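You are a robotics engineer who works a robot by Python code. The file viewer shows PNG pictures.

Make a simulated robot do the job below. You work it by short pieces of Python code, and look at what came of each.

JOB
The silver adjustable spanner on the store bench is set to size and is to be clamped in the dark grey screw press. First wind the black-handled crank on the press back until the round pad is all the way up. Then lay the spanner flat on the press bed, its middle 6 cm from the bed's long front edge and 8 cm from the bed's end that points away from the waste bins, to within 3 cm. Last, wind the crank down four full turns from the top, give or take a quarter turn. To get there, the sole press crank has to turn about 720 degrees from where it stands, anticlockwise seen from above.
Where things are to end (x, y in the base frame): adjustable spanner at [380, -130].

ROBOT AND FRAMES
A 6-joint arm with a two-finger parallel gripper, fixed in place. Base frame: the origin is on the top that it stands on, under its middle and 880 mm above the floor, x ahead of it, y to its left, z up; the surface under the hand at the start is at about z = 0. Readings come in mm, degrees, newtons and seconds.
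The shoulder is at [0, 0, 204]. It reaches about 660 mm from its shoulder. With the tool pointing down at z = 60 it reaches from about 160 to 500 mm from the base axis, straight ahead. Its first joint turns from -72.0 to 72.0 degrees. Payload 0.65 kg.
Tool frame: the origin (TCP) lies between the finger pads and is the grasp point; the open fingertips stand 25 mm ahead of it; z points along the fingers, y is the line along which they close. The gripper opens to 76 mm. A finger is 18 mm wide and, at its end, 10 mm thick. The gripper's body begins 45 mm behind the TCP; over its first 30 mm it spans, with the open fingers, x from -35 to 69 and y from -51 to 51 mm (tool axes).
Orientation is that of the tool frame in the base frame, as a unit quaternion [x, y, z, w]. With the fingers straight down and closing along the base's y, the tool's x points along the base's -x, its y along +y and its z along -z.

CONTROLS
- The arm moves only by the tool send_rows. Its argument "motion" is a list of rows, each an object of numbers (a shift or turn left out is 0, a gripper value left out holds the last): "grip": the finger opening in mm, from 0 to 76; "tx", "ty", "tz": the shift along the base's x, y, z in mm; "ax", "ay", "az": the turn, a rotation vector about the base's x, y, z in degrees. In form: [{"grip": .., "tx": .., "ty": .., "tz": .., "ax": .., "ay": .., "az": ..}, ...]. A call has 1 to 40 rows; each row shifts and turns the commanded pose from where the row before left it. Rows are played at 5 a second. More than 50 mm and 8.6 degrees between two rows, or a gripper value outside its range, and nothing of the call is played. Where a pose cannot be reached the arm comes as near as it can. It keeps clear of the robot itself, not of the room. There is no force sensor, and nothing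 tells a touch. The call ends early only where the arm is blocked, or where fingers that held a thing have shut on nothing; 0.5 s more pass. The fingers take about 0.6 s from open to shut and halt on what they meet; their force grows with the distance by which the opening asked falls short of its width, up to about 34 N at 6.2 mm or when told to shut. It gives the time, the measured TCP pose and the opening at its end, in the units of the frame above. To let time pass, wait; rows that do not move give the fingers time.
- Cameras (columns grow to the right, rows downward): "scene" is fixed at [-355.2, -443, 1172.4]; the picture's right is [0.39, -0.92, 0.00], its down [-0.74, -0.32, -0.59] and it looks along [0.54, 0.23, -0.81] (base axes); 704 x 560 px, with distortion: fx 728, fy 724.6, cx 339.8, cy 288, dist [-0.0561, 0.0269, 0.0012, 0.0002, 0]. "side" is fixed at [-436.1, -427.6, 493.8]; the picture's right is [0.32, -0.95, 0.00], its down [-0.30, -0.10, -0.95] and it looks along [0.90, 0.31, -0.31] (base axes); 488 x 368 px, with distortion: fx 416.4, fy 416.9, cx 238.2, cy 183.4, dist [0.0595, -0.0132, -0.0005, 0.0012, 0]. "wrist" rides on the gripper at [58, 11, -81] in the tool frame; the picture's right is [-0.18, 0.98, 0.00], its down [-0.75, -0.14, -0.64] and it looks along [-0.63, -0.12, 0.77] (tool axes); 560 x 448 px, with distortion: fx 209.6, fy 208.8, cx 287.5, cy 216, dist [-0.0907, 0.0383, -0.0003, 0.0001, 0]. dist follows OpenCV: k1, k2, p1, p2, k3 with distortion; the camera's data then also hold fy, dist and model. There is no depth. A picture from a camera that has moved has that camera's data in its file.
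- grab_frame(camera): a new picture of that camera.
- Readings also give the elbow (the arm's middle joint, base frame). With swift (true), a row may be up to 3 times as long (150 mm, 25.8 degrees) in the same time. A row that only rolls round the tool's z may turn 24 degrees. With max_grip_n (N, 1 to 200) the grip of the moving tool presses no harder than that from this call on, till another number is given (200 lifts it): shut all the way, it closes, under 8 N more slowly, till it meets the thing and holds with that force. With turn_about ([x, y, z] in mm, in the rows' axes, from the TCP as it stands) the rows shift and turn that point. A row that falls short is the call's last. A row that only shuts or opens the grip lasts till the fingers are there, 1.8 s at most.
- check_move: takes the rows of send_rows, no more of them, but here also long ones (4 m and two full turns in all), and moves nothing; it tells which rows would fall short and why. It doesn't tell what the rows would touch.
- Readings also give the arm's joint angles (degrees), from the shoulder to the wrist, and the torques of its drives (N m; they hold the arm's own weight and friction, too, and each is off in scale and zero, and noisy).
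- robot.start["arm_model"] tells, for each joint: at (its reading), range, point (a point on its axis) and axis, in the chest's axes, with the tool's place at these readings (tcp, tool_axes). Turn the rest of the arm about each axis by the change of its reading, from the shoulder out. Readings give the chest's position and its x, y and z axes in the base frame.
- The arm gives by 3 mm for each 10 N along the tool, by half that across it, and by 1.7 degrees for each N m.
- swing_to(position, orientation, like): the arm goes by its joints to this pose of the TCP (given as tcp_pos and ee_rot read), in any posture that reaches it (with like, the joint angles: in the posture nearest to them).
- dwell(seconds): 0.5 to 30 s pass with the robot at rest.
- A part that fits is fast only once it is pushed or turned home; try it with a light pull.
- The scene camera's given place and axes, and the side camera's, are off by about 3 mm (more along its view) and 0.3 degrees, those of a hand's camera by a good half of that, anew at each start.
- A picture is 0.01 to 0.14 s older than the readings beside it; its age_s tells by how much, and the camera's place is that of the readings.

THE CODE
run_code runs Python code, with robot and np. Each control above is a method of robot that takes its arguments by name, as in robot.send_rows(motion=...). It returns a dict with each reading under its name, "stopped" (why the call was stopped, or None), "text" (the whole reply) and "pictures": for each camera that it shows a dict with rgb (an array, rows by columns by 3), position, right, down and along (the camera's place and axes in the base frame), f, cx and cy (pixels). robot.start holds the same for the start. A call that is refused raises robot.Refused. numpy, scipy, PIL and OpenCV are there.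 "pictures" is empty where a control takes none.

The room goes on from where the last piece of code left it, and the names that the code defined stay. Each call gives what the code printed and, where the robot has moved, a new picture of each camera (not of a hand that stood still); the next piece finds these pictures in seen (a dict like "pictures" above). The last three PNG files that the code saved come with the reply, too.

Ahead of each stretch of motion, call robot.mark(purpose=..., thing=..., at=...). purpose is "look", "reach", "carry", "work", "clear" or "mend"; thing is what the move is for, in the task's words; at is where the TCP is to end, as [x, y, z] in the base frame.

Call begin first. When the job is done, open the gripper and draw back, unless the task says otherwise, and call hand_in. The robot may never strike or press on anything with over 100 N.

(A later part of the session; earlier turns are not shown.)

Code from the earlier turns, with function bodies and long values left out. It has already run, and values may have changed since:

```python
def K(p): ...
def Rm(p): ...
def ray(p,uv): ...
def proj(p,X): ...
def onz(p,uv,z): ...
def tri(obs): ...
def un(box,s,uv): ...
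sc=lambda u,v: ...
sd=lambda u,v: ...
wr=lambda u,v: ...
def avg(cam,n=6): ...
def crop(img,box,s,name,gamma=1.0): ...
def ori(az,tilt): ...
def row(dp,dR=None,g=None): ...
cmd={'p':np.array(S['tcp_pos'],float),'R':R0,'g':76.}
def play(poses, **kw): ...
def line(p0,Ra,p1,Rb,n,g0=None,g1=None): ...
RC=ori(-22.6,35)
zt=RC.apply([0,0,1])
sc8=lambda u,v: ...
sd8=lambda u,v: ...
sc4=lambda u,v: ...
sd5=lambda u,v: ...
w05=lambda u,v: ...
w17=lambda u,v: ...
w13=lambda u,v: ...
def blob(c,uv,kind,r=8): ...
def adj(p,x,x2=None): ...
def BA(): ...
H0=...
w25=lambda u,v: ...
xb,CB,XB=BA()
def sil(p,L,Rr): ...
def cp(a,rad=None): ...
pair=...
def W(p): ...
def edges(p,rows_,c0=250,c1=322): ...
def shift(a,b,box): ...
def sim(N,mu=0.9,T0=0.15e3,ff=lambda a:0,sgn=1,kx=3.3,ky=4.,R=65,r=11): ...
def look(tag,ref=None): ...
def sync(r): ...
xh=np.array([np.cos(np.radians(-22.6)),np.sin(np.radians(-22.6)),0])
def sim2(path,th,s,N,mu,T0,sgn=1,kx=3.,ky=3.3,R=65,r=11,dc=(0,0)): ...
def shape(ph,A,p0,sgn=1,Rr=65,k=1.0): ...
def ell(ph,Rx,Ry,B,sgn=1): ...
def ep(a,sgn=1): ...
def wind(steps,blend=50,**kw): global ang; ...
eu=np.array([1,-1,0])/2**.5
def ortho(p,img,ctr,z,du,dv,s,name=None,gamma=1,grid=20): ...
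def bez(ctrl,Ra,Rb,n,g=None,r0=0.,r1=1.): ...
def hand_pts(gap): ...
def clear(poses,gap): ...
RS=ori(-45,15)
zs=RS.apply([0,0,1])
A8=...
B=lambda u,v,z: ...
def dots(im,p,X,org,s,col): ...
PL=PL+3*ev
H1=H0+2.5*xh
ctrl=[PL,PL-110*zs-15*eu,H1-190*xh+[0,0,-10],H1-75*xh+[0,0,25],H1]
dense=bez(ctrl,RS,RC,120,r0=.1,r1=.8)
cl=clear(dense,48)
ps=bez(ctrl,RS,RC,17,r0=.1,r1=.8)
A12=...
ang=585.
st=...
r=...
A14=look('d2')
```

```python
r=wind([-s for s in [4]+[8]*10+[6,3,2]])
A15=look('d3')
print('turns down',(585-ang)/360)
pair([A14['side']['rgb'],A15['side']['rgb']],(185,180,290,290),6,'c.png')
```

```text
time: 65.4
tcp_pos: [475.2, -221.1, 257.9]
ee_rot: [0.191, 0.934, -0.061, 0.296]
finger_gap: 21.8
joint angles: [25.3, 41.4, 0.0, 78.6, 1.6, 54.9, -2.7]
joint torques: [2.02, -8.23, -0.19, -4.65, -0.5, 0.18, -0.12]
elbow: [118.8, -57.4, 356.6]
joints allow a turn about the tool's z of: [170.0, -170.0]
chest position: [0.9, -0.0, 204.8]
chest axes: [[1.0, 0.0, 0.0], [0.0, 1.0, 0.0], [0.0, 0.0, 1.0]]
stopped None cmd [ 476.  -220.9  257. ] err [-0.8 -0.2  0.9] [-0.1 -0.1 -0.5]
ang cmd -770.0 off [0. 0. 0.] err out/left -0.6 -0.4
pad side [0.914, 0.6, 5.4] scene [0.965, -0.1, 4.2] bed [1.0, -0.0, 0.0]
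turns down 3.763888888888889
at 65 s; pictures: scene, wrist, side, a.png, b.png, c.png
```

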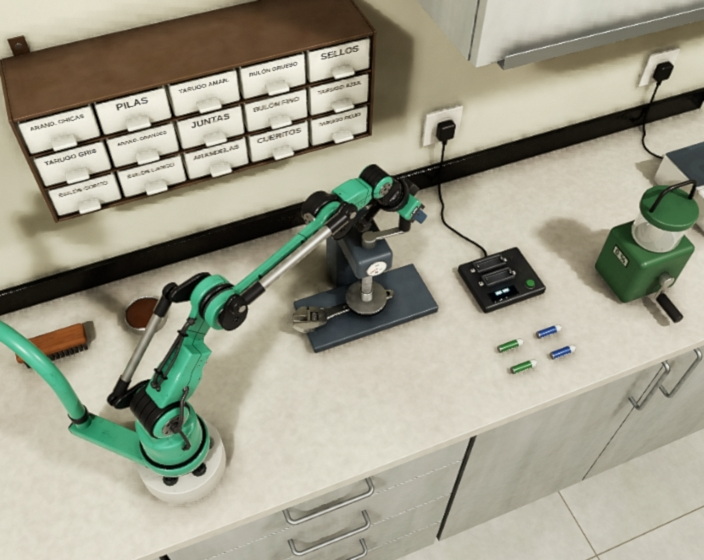

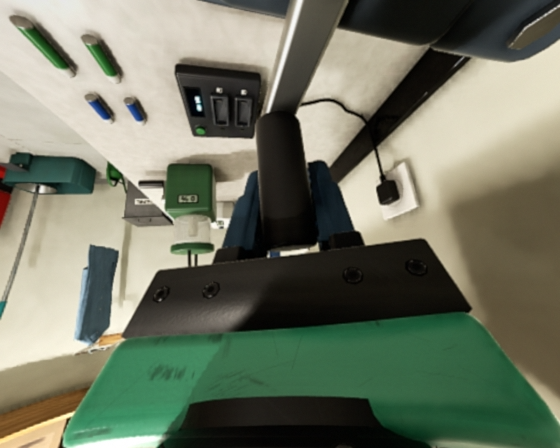

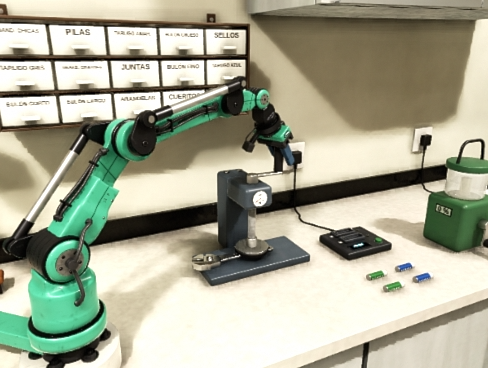

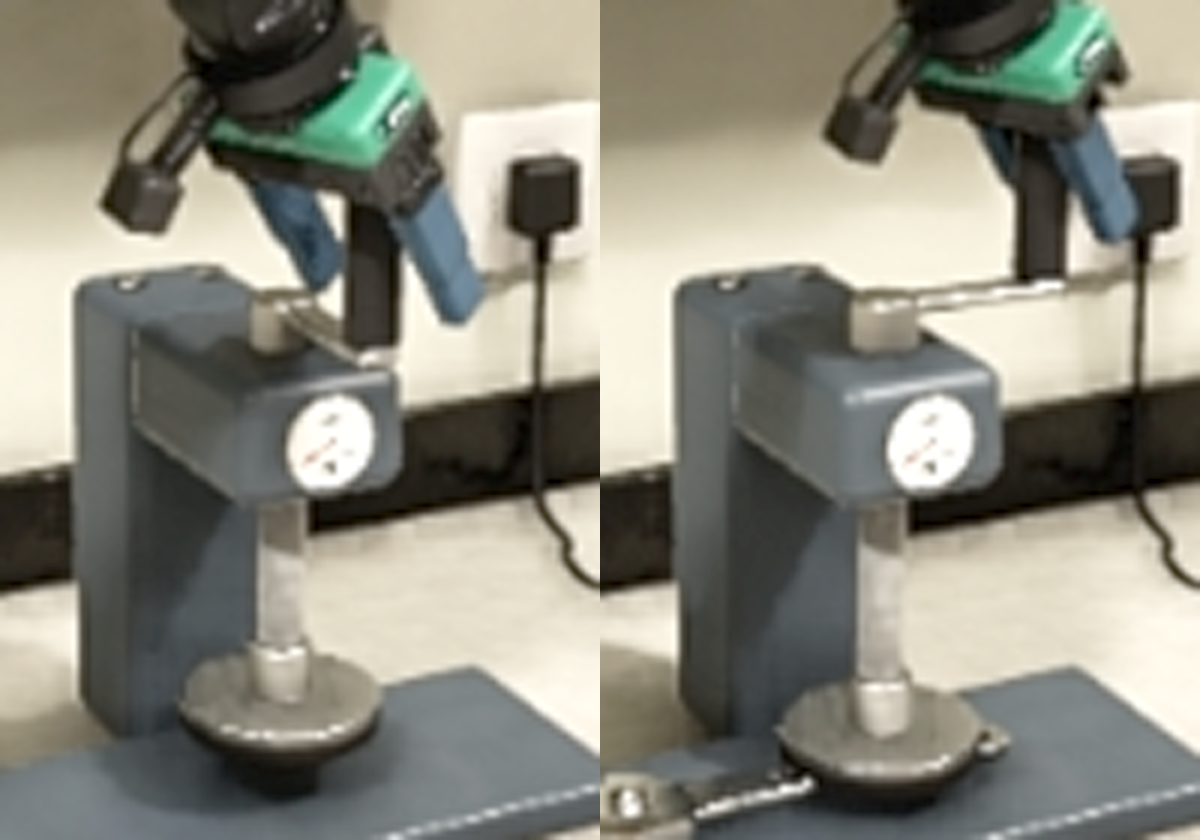

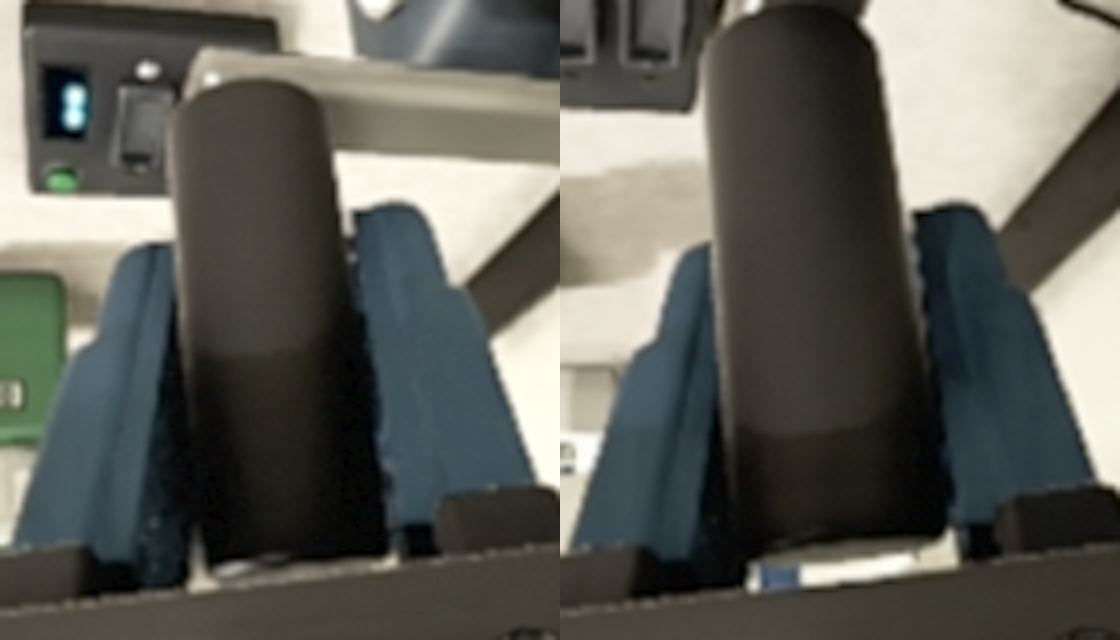

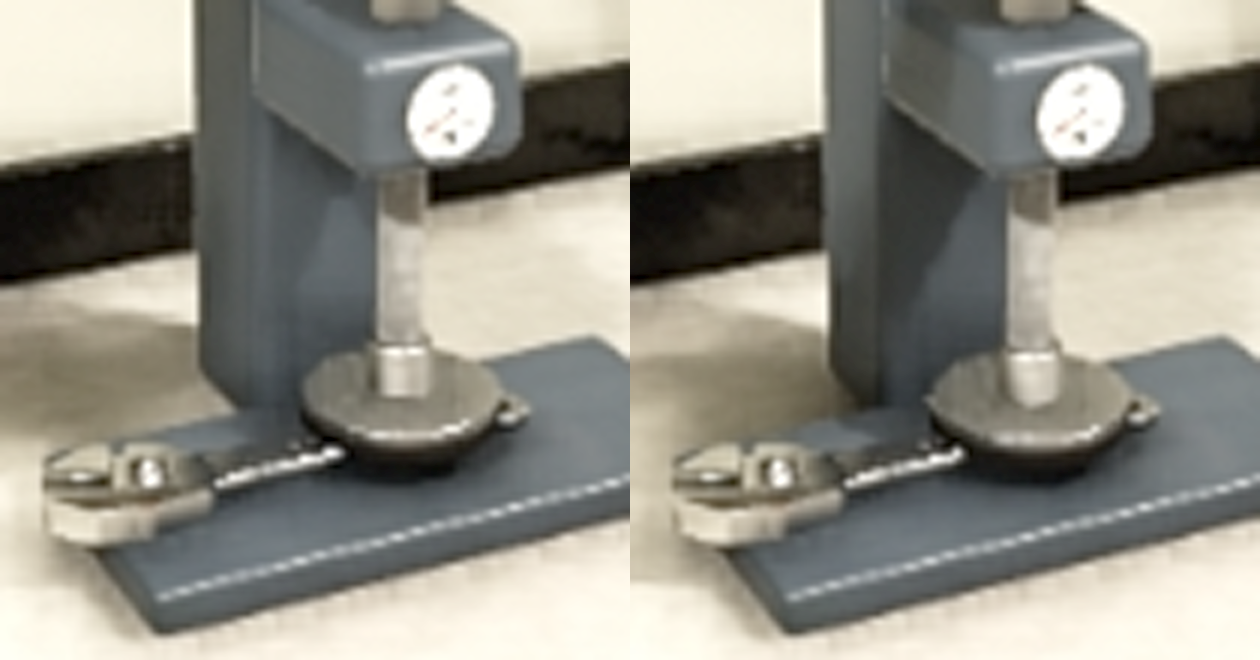

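```python
r=wind([-s for s in [4]+[7]*10+[6,4,3,2]])
A16=look('d4')
print('turns down',(585-ang)/360)
pair([A15['side']['rgb'],A16['side']['rgb']],(185,180,290,290),6,'c.png')
```

```text
time: 68.6
tcp_pos: [374.6, -210.8, 258.8]
ee_rot: [0.191, 0.934, -0.061, 0.296]
finger_gap: 21.7
joint angles: [31.2, 10.1, 0.0, 92.2, 5.8, 55.2, -10.1]
joint torques: [0.0, -6.65, -0.24, -4.61, 0.11, 0.29, -0.05]
elbow: [29.0, -20.8, 401.4]
joints allow a turn about the tool's z of: [180.0, -160.0]
chest position: [0.9, -0.0, 204.8]
chest axes: [[1.0, 0.0, 0.0], [0.0, 1.0, 0.0], [0.0, 0.0, 1.0]]
stopped None cmd [ 374.9 -209.3  257. ] err [-0.3 -1.5  1.8] [-0.1 -0.1 -0.5]
ang cmd -859.0 off [0. 0. 0.] err out/left 0.3 -1.5
pad side [0.951, 0.6, 5.9] scene [0.966, -0.2, 4.75] bed [1.0, -0.0, 0.0]
turns down 4.011111111111111
at 69 s; pictures: scene, wrist, side, a.png, b.png, c.png
```

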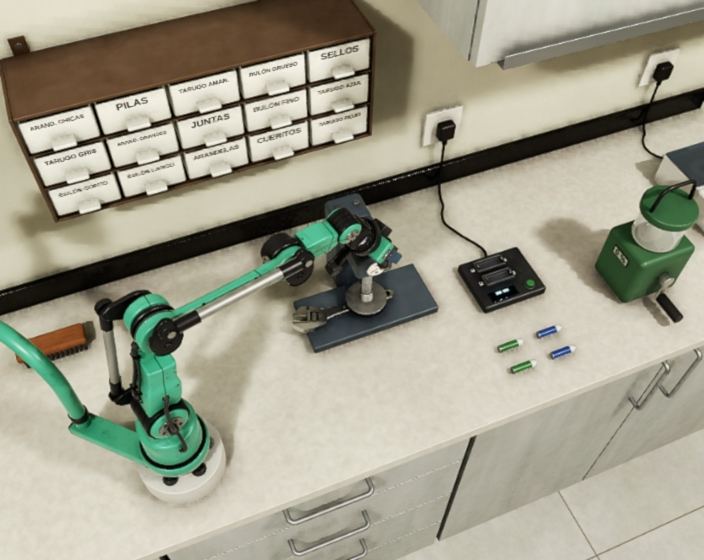

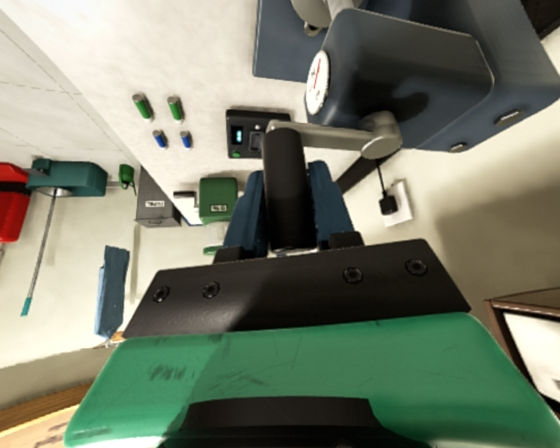

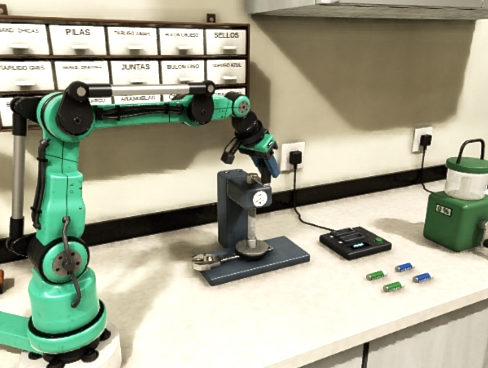

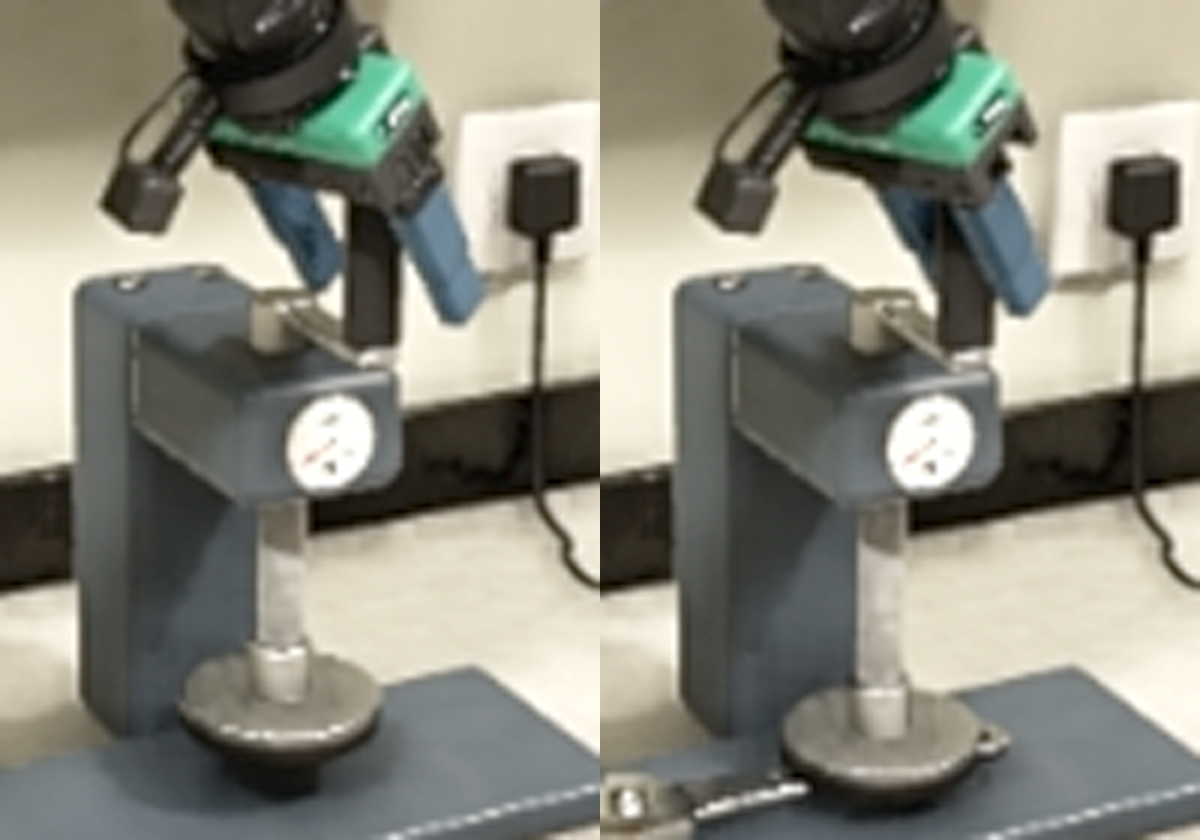

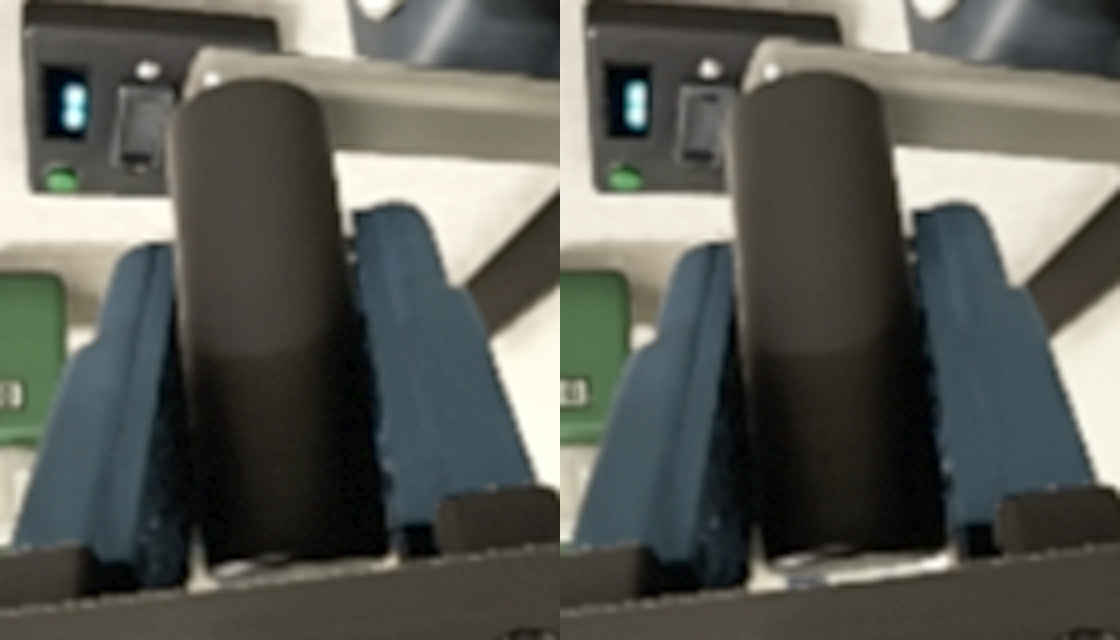

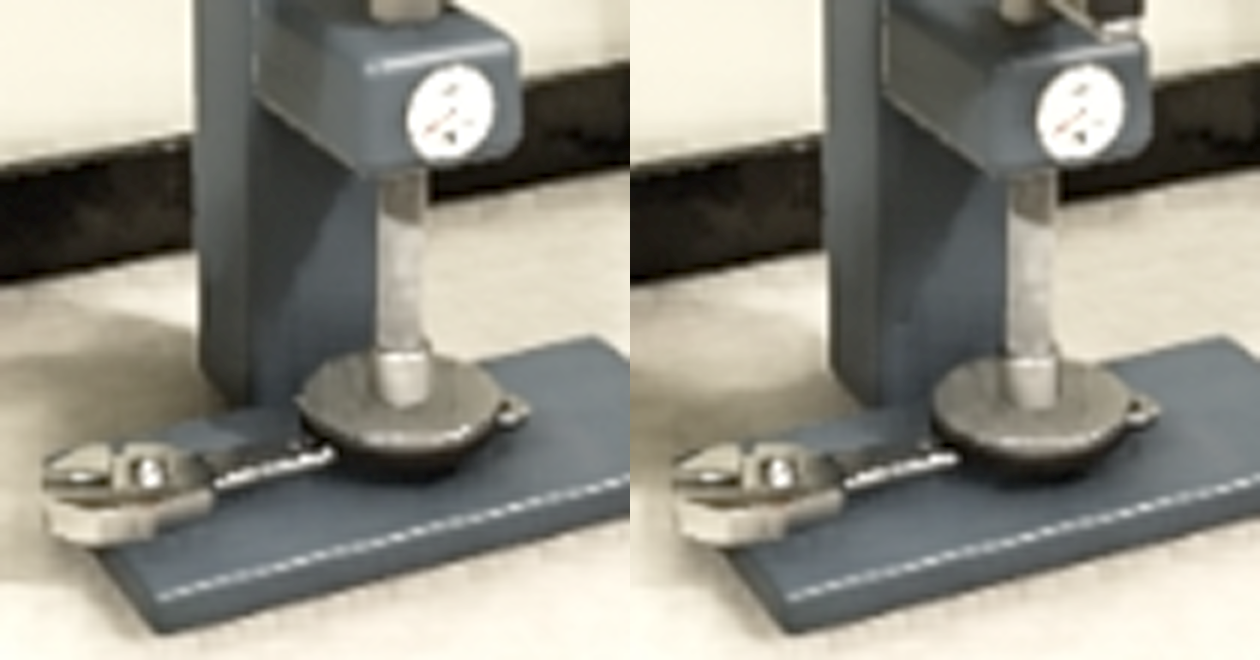

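```python
endp=cmd['p']-75*zt-60*xh
robot.mark(purpose='clear',thing='black-handled crank',at=endp.round(1).tolist())
r=play([(cmd['p'],RC,76)])
r=play(line(cmd['p'],RC,endp,RC,7))
A17=look('end')
ortho(CB['sc'],A17['scene']['rgb'],[380,-130],30,200,80,2.5,'b.png',gamma=.7)
crop(A17['wrist']['rgb'],(230,0,450,170),5,'c.png',.7)
print('handle shift vs top (px)',shift(A8['side']['rgb'],A17['side']['rgb'],(258,150,276,184)))
print('spanner shift',shift(A12['side']['rgb'],A17['side']['rgb'],(190,250,225,274)))
```

```text
time: 69.8
tcp_pos: [374.0, -209.9, 258.3]
ee_rot: [0.186, 0.935, -0.059, 0.297]
finger_gap: 76.0
joint angles: [31.3, 9.8, 0.0, 92.1, 6.1, 55.3, -10.6]
joint torques: [-0.22, -5.12, -0.28, -4.79, 0.05, -0.33, 0.04]
elbow: [29.2, -17.5, 398.2]
joints allow a turn about the tool's z of: [180.0, -160.0]
chest position: [0.9, -0.0, 204.8]
chest axes: [[1.0, 0.0, 0.0], [0.0, 1.0, 0.0], [0.0, 0.0, 1.0]]
stopped None cmd [ 374.9 -209.3  257. ] err [-0.9 -0.6  1.3] [-0.1 -0.2  0.1]
time: 71.6
tcp_pos: [276.2, -170.4, 319.7]
ee_rot: [0.187, 0.935, -0.06, 0.297]
finger_gap: 76.0
joint angles: [35.2, -17.5, 0.0, 72.3, 8.8, 55.8, -15.3]
joint torques: [-0.57, -2.35, -0.23, -4.42, 0.05, -0.3, 0.08]
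elbow: [-50.8, 37.6, 393.9]
joints allow a turn about the tool's z of: [180.0, -150.0]
chest position: [0.9, -0.0, 204.8]
chest axes: [[1.0, 0.0, 0.0], [0.0, 1.0, 0.0], [0.0, 0.0, 1.0]]
stopped None cmd [ 279.8 -169.7  318.4] err [-3.6 -0.7  1.3] [-0.2 -0.2 -0. ]
pad side [0.951, 0.6, 5.9] scene [0.965, -0.2, 4.75] bed [1.0, -0.0, 0.0]
handle shift vs top (px) [0.991, -1.0, 0.05]
spanner shift [0.959, -0.0, 0.0]
at 72 s; pictures: scene, wrist, side, a.png, b.png, c.png
```

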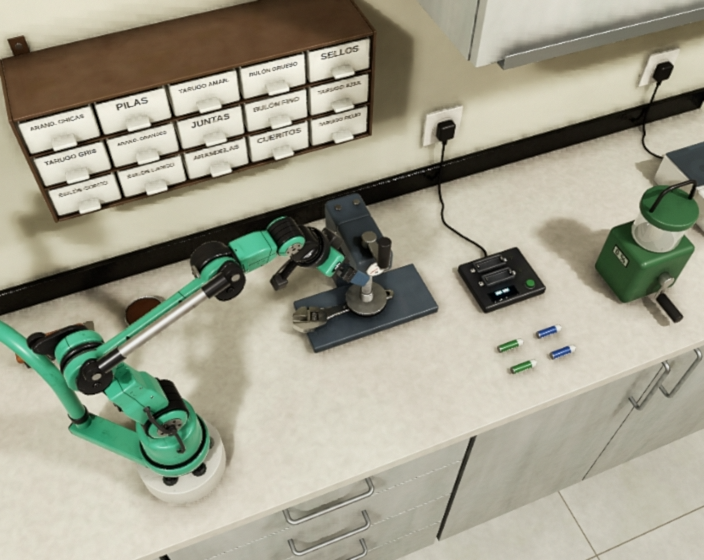

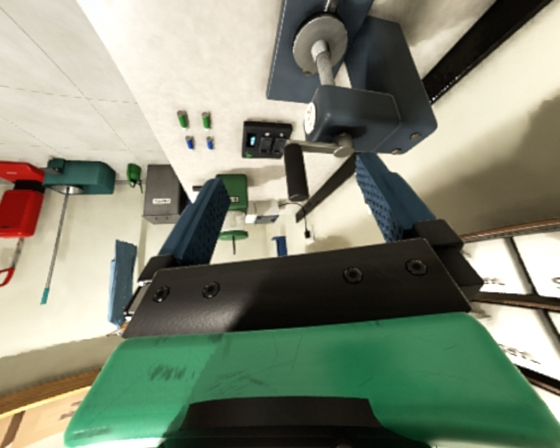

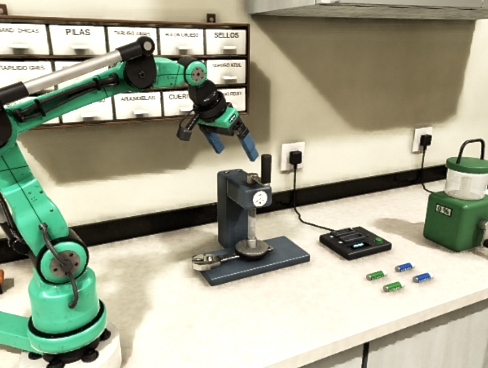

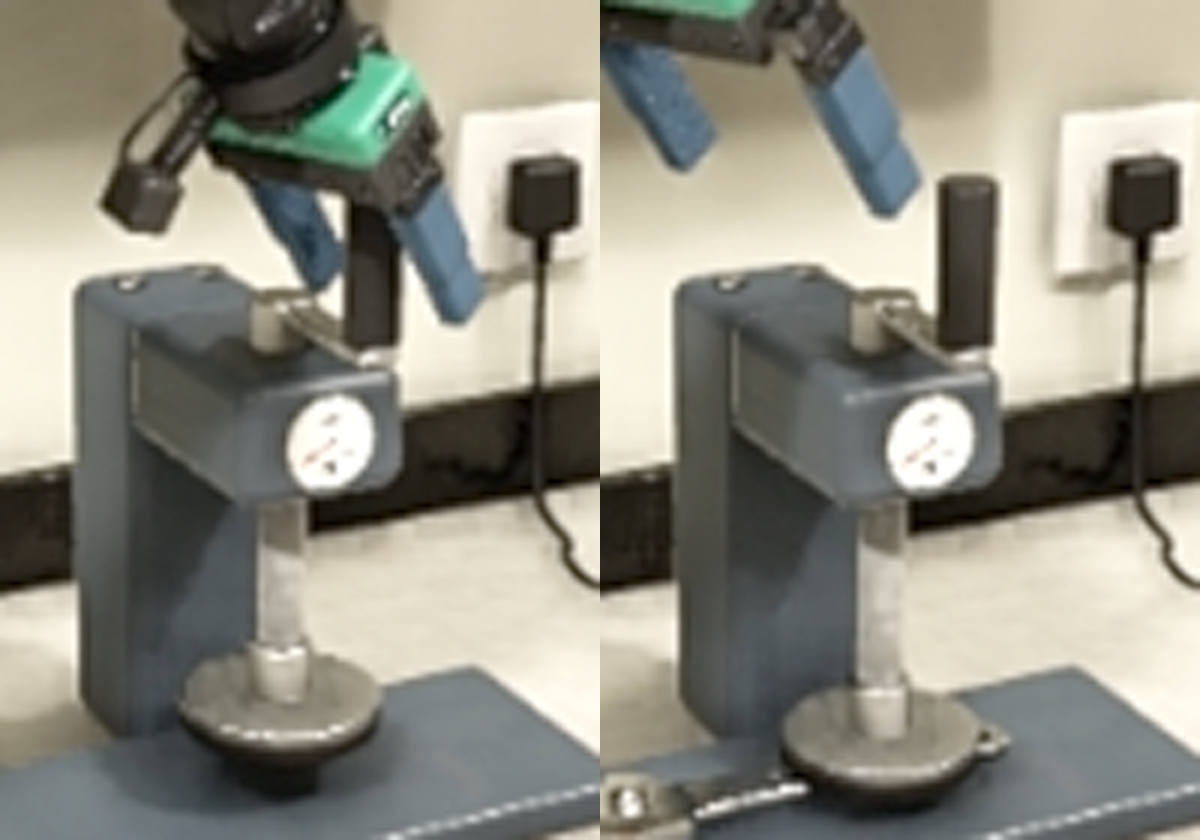

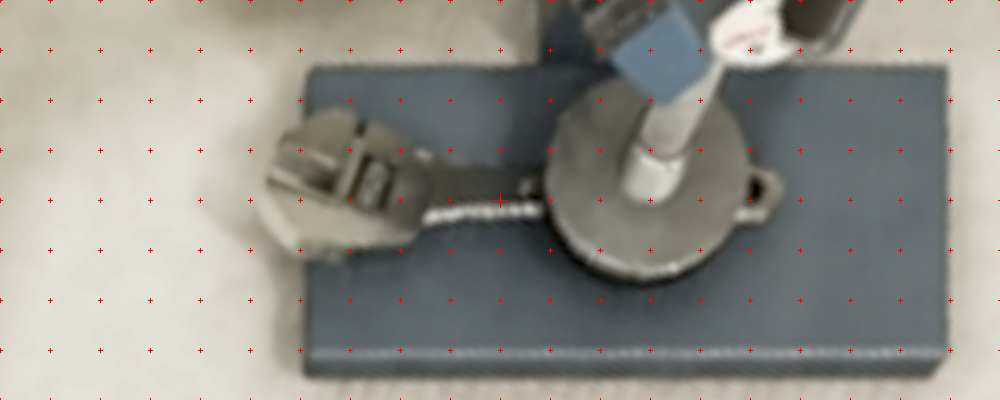

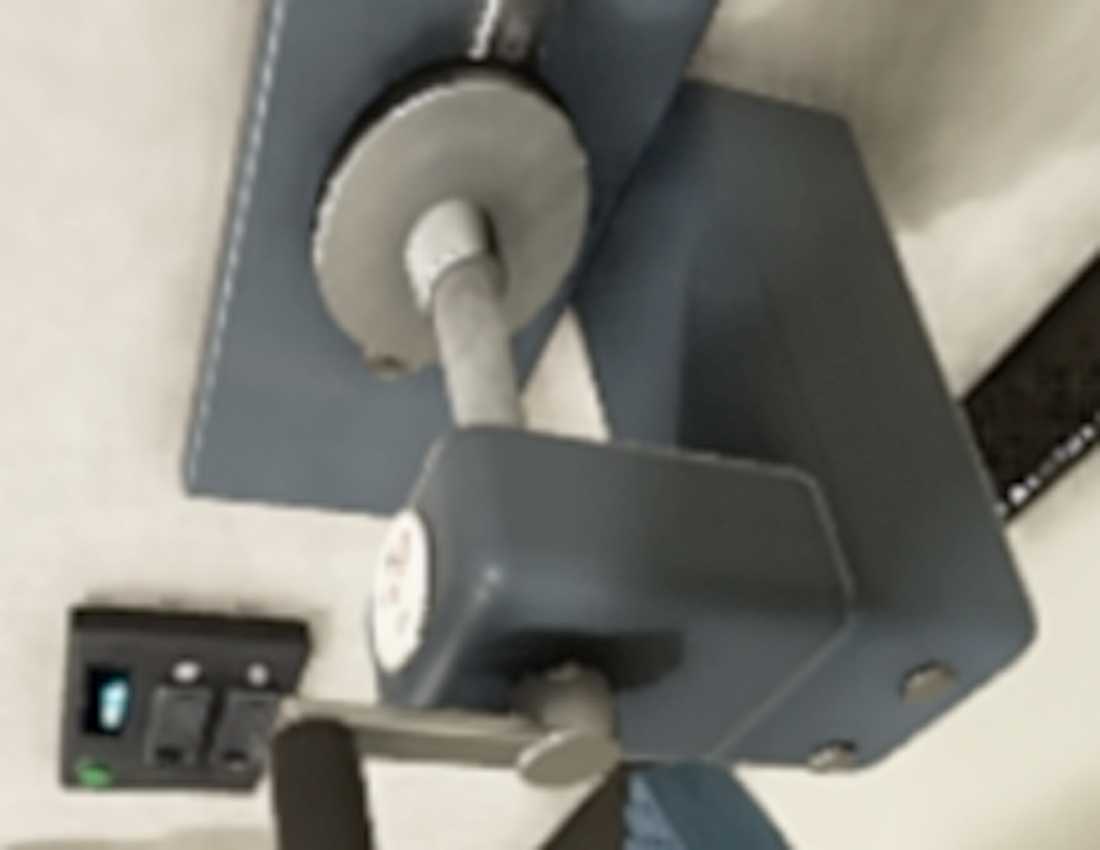

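Request:
hand_in()

```text
Handed in.
```

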